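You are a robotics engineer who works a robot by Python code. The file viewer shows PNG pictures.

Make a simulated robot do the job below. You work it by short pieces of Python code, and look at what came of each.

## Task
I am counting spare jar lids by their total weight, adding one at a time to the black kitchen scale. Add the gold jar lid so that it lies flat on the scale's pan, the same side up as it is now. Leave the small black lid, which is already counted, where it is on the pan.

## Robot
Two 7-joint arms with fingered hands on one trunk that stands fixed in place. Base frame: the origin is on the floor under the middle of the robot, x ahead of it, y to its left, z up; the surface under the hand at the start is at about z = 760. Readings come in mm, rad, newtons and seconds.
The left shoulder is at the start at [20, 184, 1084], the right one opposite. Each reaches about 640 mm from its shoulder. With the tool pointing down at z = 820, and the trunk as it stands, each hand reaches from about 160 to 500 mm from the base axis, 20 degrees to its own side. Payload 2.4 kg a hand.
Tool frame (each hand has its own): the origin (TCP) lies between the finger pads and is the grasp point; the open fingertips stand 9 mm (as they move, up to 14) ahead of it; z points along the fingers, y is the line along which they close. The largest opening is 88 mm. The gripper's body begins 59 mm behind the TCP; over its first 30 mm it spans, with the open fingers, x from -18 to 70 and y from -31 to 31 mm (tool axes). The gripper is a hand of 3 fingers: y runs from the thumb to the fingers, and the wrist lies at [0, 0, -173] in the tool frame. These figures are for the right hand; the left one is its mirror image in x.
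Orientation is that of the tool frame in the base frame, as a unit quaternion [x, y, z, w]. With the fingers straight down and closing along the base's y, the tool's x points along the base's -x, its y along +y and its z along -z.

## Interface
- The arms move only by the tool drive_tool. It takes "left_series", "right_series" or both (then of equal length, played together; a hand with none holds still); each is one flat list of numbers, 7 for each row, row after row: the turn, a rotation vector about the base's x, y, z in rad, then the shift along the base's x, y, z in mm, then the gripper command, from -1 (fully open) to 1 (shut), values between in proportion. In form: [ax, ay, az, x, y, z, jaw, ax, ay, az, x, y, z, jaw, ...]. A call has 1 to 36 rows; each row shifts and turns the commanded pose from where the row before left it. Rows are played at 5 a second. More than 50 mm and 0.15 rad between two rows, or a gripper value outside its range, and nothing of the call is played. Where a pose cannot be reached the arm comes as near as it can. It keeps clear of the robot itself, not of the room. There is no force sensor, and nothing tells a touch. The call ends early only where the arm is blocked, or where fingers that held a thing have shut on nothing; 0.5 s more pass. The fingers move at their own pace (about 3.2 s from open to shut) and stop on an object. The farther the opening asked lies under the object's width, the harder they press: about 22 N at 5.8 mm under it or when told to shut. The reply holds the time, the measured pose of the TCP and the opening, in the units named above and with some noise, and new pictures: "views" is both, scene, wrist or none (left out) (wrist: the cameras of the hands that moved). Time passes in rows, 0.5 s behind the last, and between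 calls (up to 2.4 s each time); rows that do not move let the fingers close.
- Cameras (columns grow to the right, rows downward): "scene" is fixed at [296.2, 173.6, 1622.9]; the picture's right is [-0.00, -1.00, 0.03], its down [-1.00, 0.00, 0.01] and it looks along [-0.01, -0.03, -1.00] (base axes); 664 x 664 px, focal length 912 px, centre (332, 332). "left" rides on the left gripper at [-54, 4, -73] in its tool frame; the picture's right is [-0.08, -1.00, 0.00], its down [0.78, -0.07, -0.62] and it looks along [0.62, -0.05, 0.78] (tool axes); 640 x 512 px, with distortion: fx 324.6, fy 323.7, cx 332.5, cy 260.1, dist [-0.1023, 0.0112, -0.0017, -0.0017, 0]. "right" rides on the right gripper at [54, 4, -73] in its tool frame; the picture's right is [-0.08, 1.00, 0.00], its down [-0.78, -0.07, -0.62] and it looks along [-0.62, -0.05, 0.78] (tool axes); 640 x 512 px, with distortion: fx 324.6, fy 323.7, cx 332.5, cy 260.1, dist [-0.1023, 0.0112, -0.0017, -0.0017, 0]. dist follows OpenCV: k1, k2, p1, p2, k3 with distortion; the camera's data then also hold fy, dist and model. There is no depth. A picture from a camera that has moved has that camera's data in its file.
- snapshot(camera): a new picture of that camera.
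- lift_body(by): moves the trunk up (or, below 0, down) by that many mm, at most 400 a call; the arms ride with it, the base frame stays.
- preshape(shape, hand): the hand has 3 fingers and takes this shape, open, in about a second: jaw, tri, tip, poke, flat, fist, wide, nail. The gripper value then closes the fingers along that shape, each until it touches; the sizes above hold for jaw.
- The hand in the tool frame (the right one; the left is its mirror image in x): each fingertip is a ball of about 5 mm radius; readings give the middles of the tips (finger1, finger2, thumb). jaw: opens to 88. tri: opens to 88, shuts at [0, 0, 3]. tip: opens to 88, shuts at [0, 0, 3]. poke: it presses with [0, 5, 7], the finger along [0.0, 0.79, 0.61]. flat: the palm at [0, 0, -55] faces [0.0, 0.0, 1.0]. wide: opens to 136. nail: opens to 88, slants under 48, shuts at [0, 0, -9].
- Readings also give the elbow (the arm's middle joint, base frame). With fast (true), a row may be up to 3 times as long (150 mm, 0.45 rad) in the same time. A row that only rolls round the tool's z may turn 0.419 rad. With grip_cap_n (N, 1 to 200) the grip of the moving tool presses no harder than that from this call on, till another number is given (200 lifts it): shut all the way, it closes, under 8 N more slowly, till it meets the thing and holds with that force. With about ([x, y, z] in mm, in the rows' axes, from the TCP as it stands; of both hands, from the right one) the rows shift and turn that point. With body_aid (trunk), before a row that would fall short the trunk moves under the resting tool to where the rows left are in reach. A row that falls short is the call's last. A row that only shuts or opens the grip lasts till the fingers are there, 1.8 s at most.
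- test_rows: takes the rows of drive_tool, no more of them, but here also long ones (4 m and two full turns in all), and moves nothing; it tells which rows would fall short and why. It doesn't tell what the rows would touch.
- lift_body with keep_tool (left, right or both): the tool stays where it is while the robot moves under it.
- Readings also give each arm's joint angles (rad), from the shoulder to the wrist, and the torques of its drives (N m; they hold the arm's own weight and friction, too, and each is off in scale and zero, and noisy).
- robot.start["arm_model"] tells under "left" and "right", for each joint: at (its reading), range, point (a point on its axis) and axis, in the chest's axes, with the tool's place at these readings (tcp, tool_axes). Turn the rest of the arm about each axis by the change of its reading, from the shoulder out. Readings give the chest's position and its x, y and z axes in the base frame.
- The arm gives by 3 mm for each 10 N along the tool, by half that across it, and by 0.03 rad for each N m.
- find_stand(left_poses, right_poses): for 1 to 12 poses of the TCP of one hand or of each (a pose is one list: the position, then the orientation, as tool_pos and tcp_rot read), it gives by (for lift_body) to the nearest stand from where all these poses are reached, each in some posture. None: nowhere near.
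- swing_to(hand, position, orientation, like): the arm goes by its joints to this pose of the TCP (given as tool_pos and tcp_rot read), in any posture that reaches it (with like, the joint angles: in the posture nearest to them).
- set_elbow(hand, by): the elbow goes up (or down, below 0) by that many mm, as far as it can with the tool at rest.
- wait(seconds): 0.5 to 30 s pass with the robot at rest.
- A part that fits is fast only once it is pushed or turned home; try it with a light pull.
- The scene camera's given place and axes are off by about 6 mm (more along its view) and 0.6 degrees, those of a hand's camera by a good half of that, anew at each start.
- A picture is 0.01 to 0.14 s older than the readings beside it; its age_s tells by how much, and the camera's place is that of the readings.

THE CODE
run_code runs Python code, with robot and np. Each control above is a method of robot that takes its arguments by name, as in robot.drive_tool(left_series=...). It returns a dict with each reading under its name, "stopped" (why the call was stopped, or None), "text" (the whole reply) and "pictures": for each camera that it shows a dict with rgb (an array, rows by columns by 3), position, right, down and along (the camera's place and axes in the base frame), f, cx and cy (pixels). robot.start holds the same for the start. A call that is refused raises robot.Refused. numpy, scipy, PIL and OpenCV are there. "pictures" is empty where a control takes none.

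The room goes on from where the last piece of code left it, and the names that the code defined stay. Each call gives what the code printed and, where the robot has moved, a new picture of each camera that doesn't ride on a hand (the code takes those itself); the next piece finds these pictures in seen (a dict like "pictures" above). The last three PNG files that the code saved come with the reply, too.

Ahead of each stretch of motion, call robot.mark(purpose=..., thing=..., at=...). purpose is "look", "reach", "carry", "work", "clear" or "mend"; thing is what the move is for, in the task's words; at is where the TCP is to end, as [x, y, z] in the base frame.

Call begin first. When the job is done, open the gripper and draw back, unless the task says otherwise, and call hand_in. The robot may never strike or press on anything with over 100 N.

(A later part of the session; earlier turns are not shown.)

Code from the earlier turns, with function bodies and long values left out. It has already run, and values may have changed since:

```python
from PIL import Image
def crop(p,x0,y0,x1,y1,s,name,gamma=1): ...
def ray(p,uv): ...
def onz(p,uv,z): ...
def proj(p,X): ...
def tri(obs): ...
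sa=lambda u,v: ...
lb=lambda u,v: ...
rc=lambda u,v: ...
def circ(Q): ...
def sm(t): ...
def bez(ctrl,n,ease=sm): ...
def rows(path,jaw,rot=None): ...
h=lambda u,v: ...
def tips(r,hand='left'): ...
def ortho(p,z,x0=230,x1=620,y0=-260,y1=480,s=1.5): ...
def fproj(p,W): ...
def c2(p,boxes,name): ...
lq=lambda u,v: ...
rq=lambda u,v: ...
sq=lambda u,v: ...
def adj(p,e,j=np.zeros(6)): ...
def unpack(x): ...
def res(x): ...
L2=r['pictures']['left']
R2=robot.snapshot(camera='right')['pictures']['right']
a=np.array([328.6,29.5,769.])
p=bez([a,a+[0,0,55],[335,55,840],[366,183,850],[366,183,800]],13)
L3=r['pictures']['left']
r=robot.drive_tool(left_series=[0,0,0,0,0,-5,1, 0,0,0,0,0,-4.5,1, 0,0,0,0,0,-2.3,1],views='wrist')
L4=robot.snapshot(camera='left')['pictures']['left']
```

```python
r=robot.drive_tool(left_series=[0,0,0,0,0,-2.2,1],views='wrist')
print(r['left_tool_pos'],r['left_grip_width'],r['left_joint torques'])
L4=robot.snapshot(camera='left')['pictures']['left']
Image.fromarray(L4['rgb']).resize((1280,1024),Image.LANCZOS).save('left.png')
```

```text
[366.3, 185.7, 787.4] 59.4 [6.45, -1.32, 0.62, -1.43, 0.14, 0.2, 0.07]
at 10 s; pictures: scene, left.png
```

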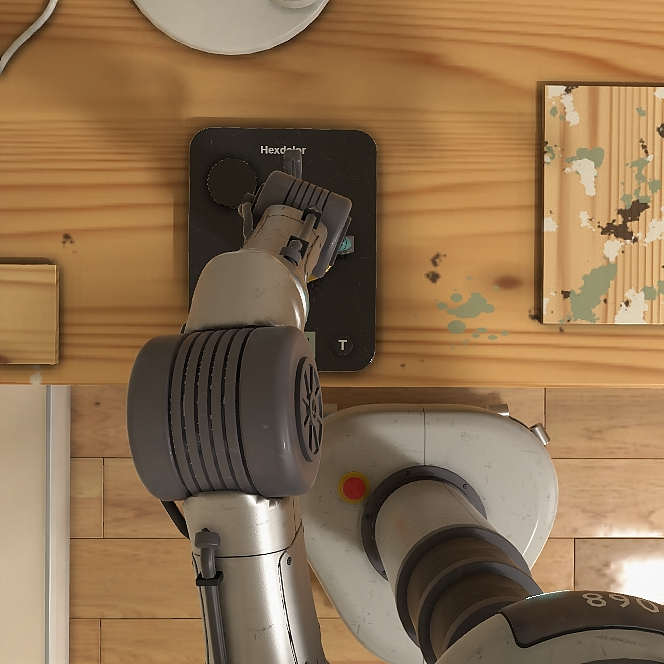

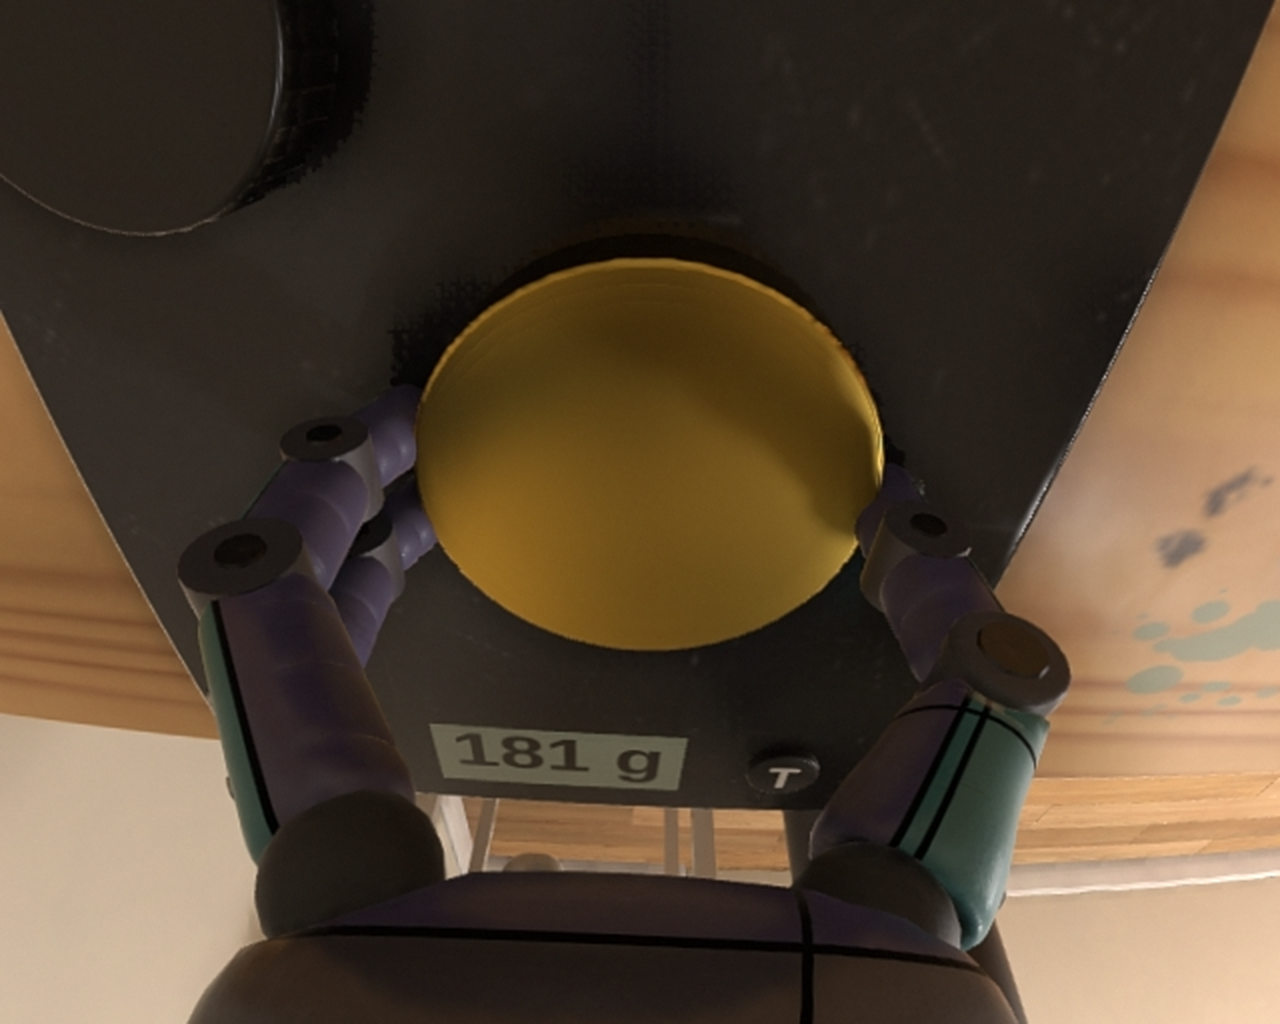

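```python
robot.mark(purpose="clear",thing="gold jar lid",at=[335,250,930])
a=np.array([366.5,185,786.5])
p=bez([a,a+[0,0,60],a+[0,0,100],[335,250,930]],9)
r=robot.drive_tool(left_series=[0,0,0,0,0,0,-0.9]+rows(p,-1),views='both')
print(r['text'])
L5=robot.snapshot(camera='left')['pictures']['left'];S5=robot.snapshot(camera='scene')['pictures']['scene']
Image.fromarray(L5['rgb']).resize((1280,1024),Image.LANCZOS).save('left.png');crop(S5,170,110,400,390,4,'a.png',0.55)
```

```text
time_s: 13.8
left_tool_pos: [334.9, 248.7, 929.6]
left_tcp_rot: [0.001, 1.0, 0.0, 0.0]
left_grip_width: 87.5
left_shape: jaw
left_fingertips: [[-8.0, 49.6, 2.7], [8.4, 50.1, 3.6], [-0.2, -50.1, 3.5]]
left_joint angles: [2.522, 0.389, 0.061, 1.833, -0.534, -0.742, 1.798]
left_joint torques: [5.6, -2.48, 1.21, -1.98, 0.05, -0.05, 0.02]
left_elbow: [169.1, 271.1, 1249.0]
right_tool_pos: [310.2, -150.3, 956.7]
right_tcp_rot: [0.0, 1.0, -0.001, 0.0]
right_grip_width: 88.1
right_shape: jaw
right_fingertips: [[8.1, 48.6, 3.9], [-8.3, 48.8, 4.4], [0.3, -49.6, 3.1]]
right_joint angles: [2.531, 0.41, 0.49, 1.988, -0.799, -0.892, -0.775]
right_joint torques: [4.81, -0.75, 2.33, -1.12, -0.01, -0.01, -0.02]
right_elbow: [168.6, -269.0, 1257.9]
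left joints allow a turn about the tool's z of: [5.236, -2.269]
trunk travel left (down, up): [-298.0, 532.0]
chest position: [0.5, -0.3, 1084.3]
chest axes: [[1.0, 0.0, -0.0002], [0.0, 1.0, 0.0], [0.0002, 0.0, 1.0]]
at 14 s; pictures: scene, left.png, a.png
```

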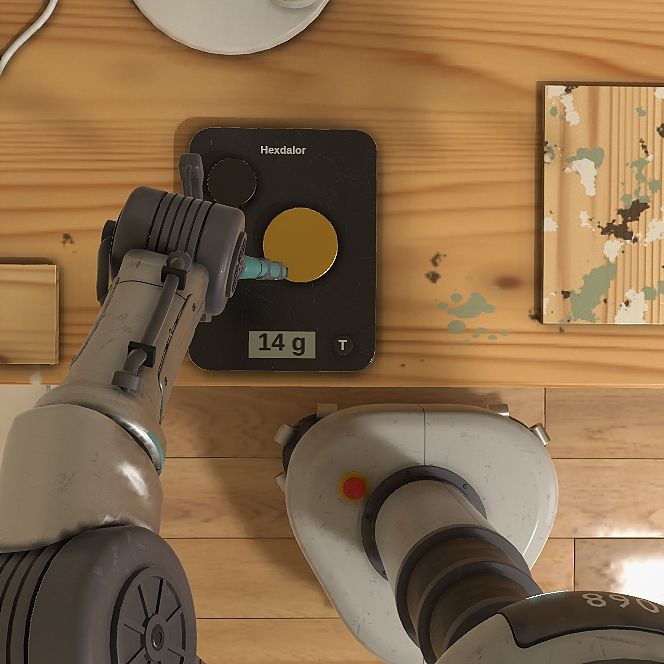

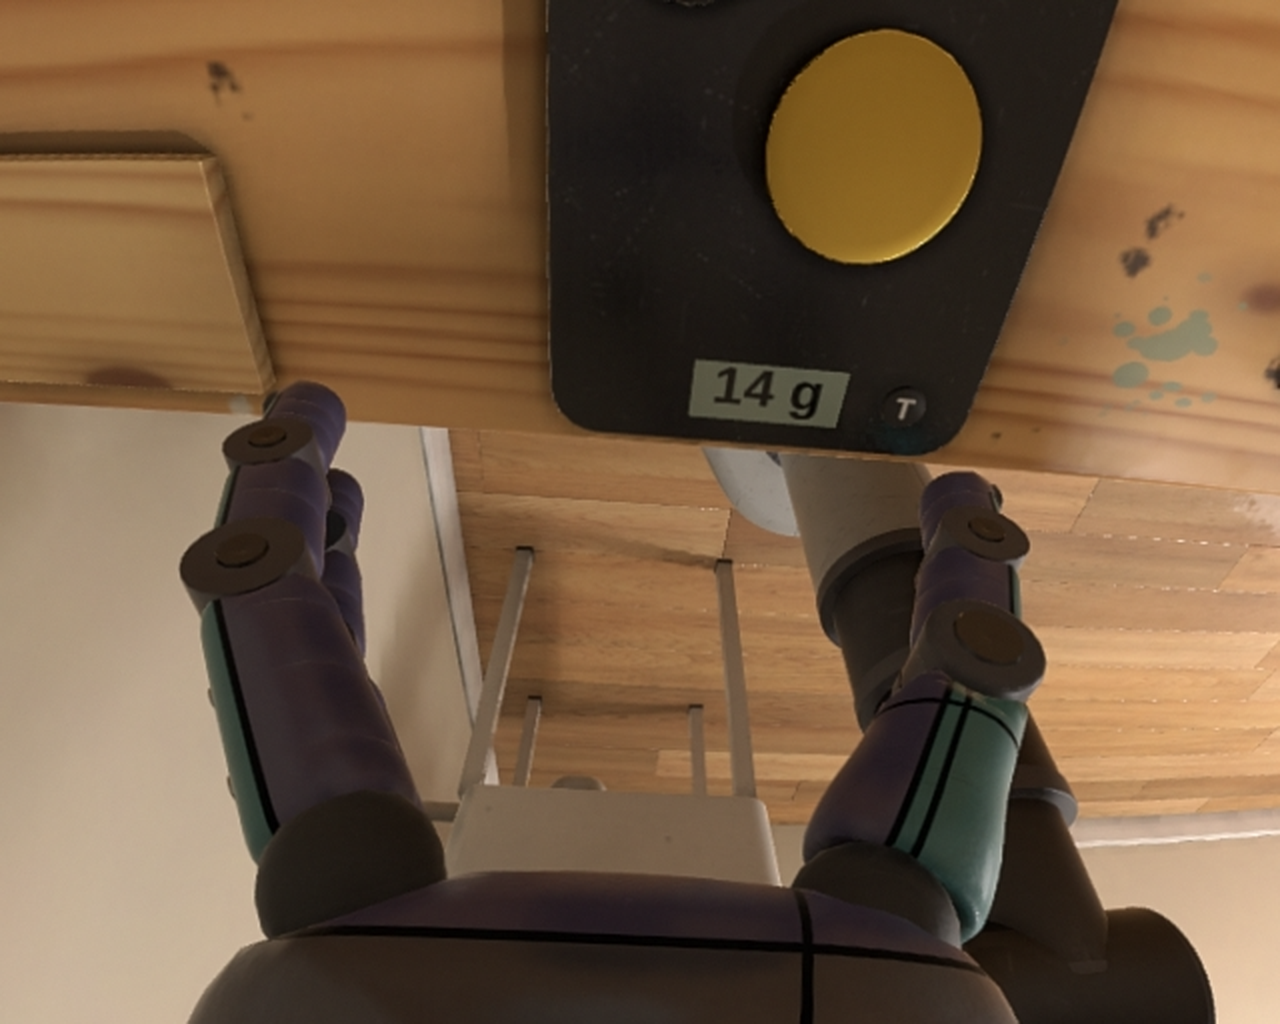

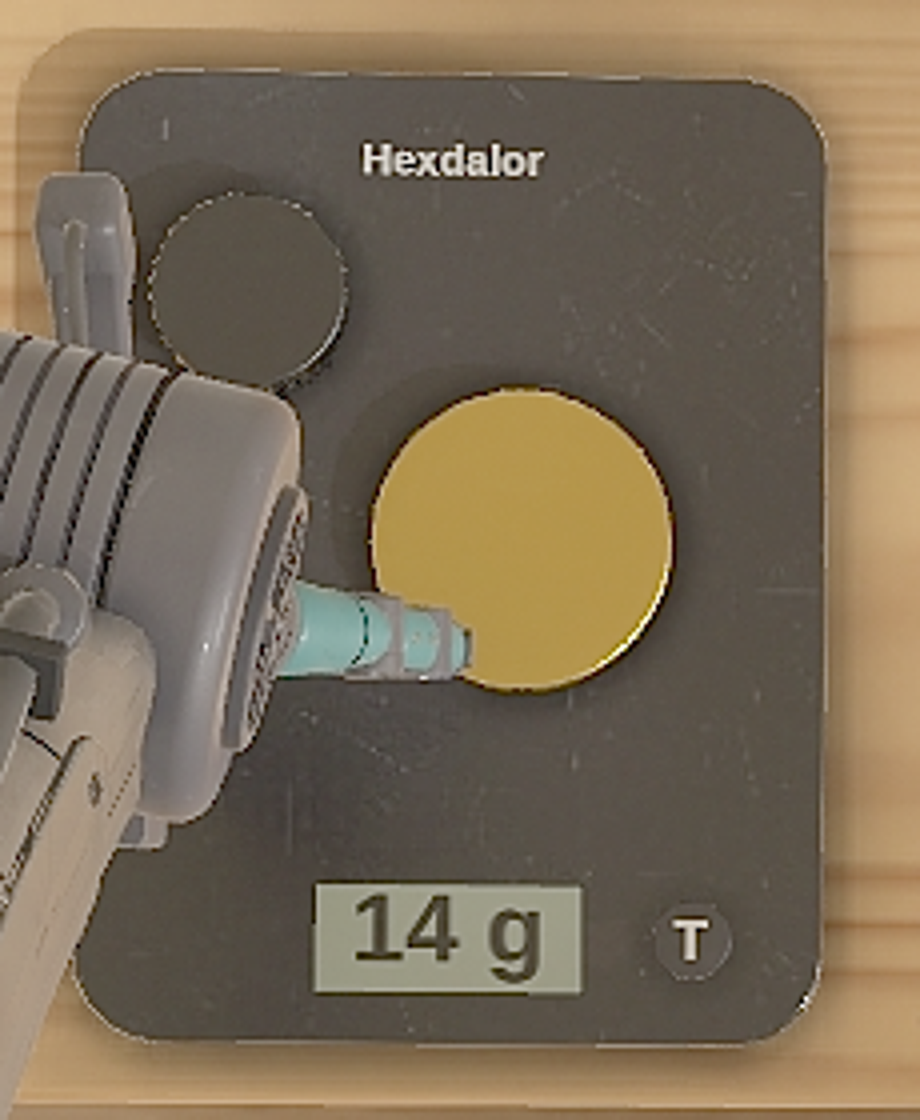

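Request:
hand_in()

```text
Handed in.
```

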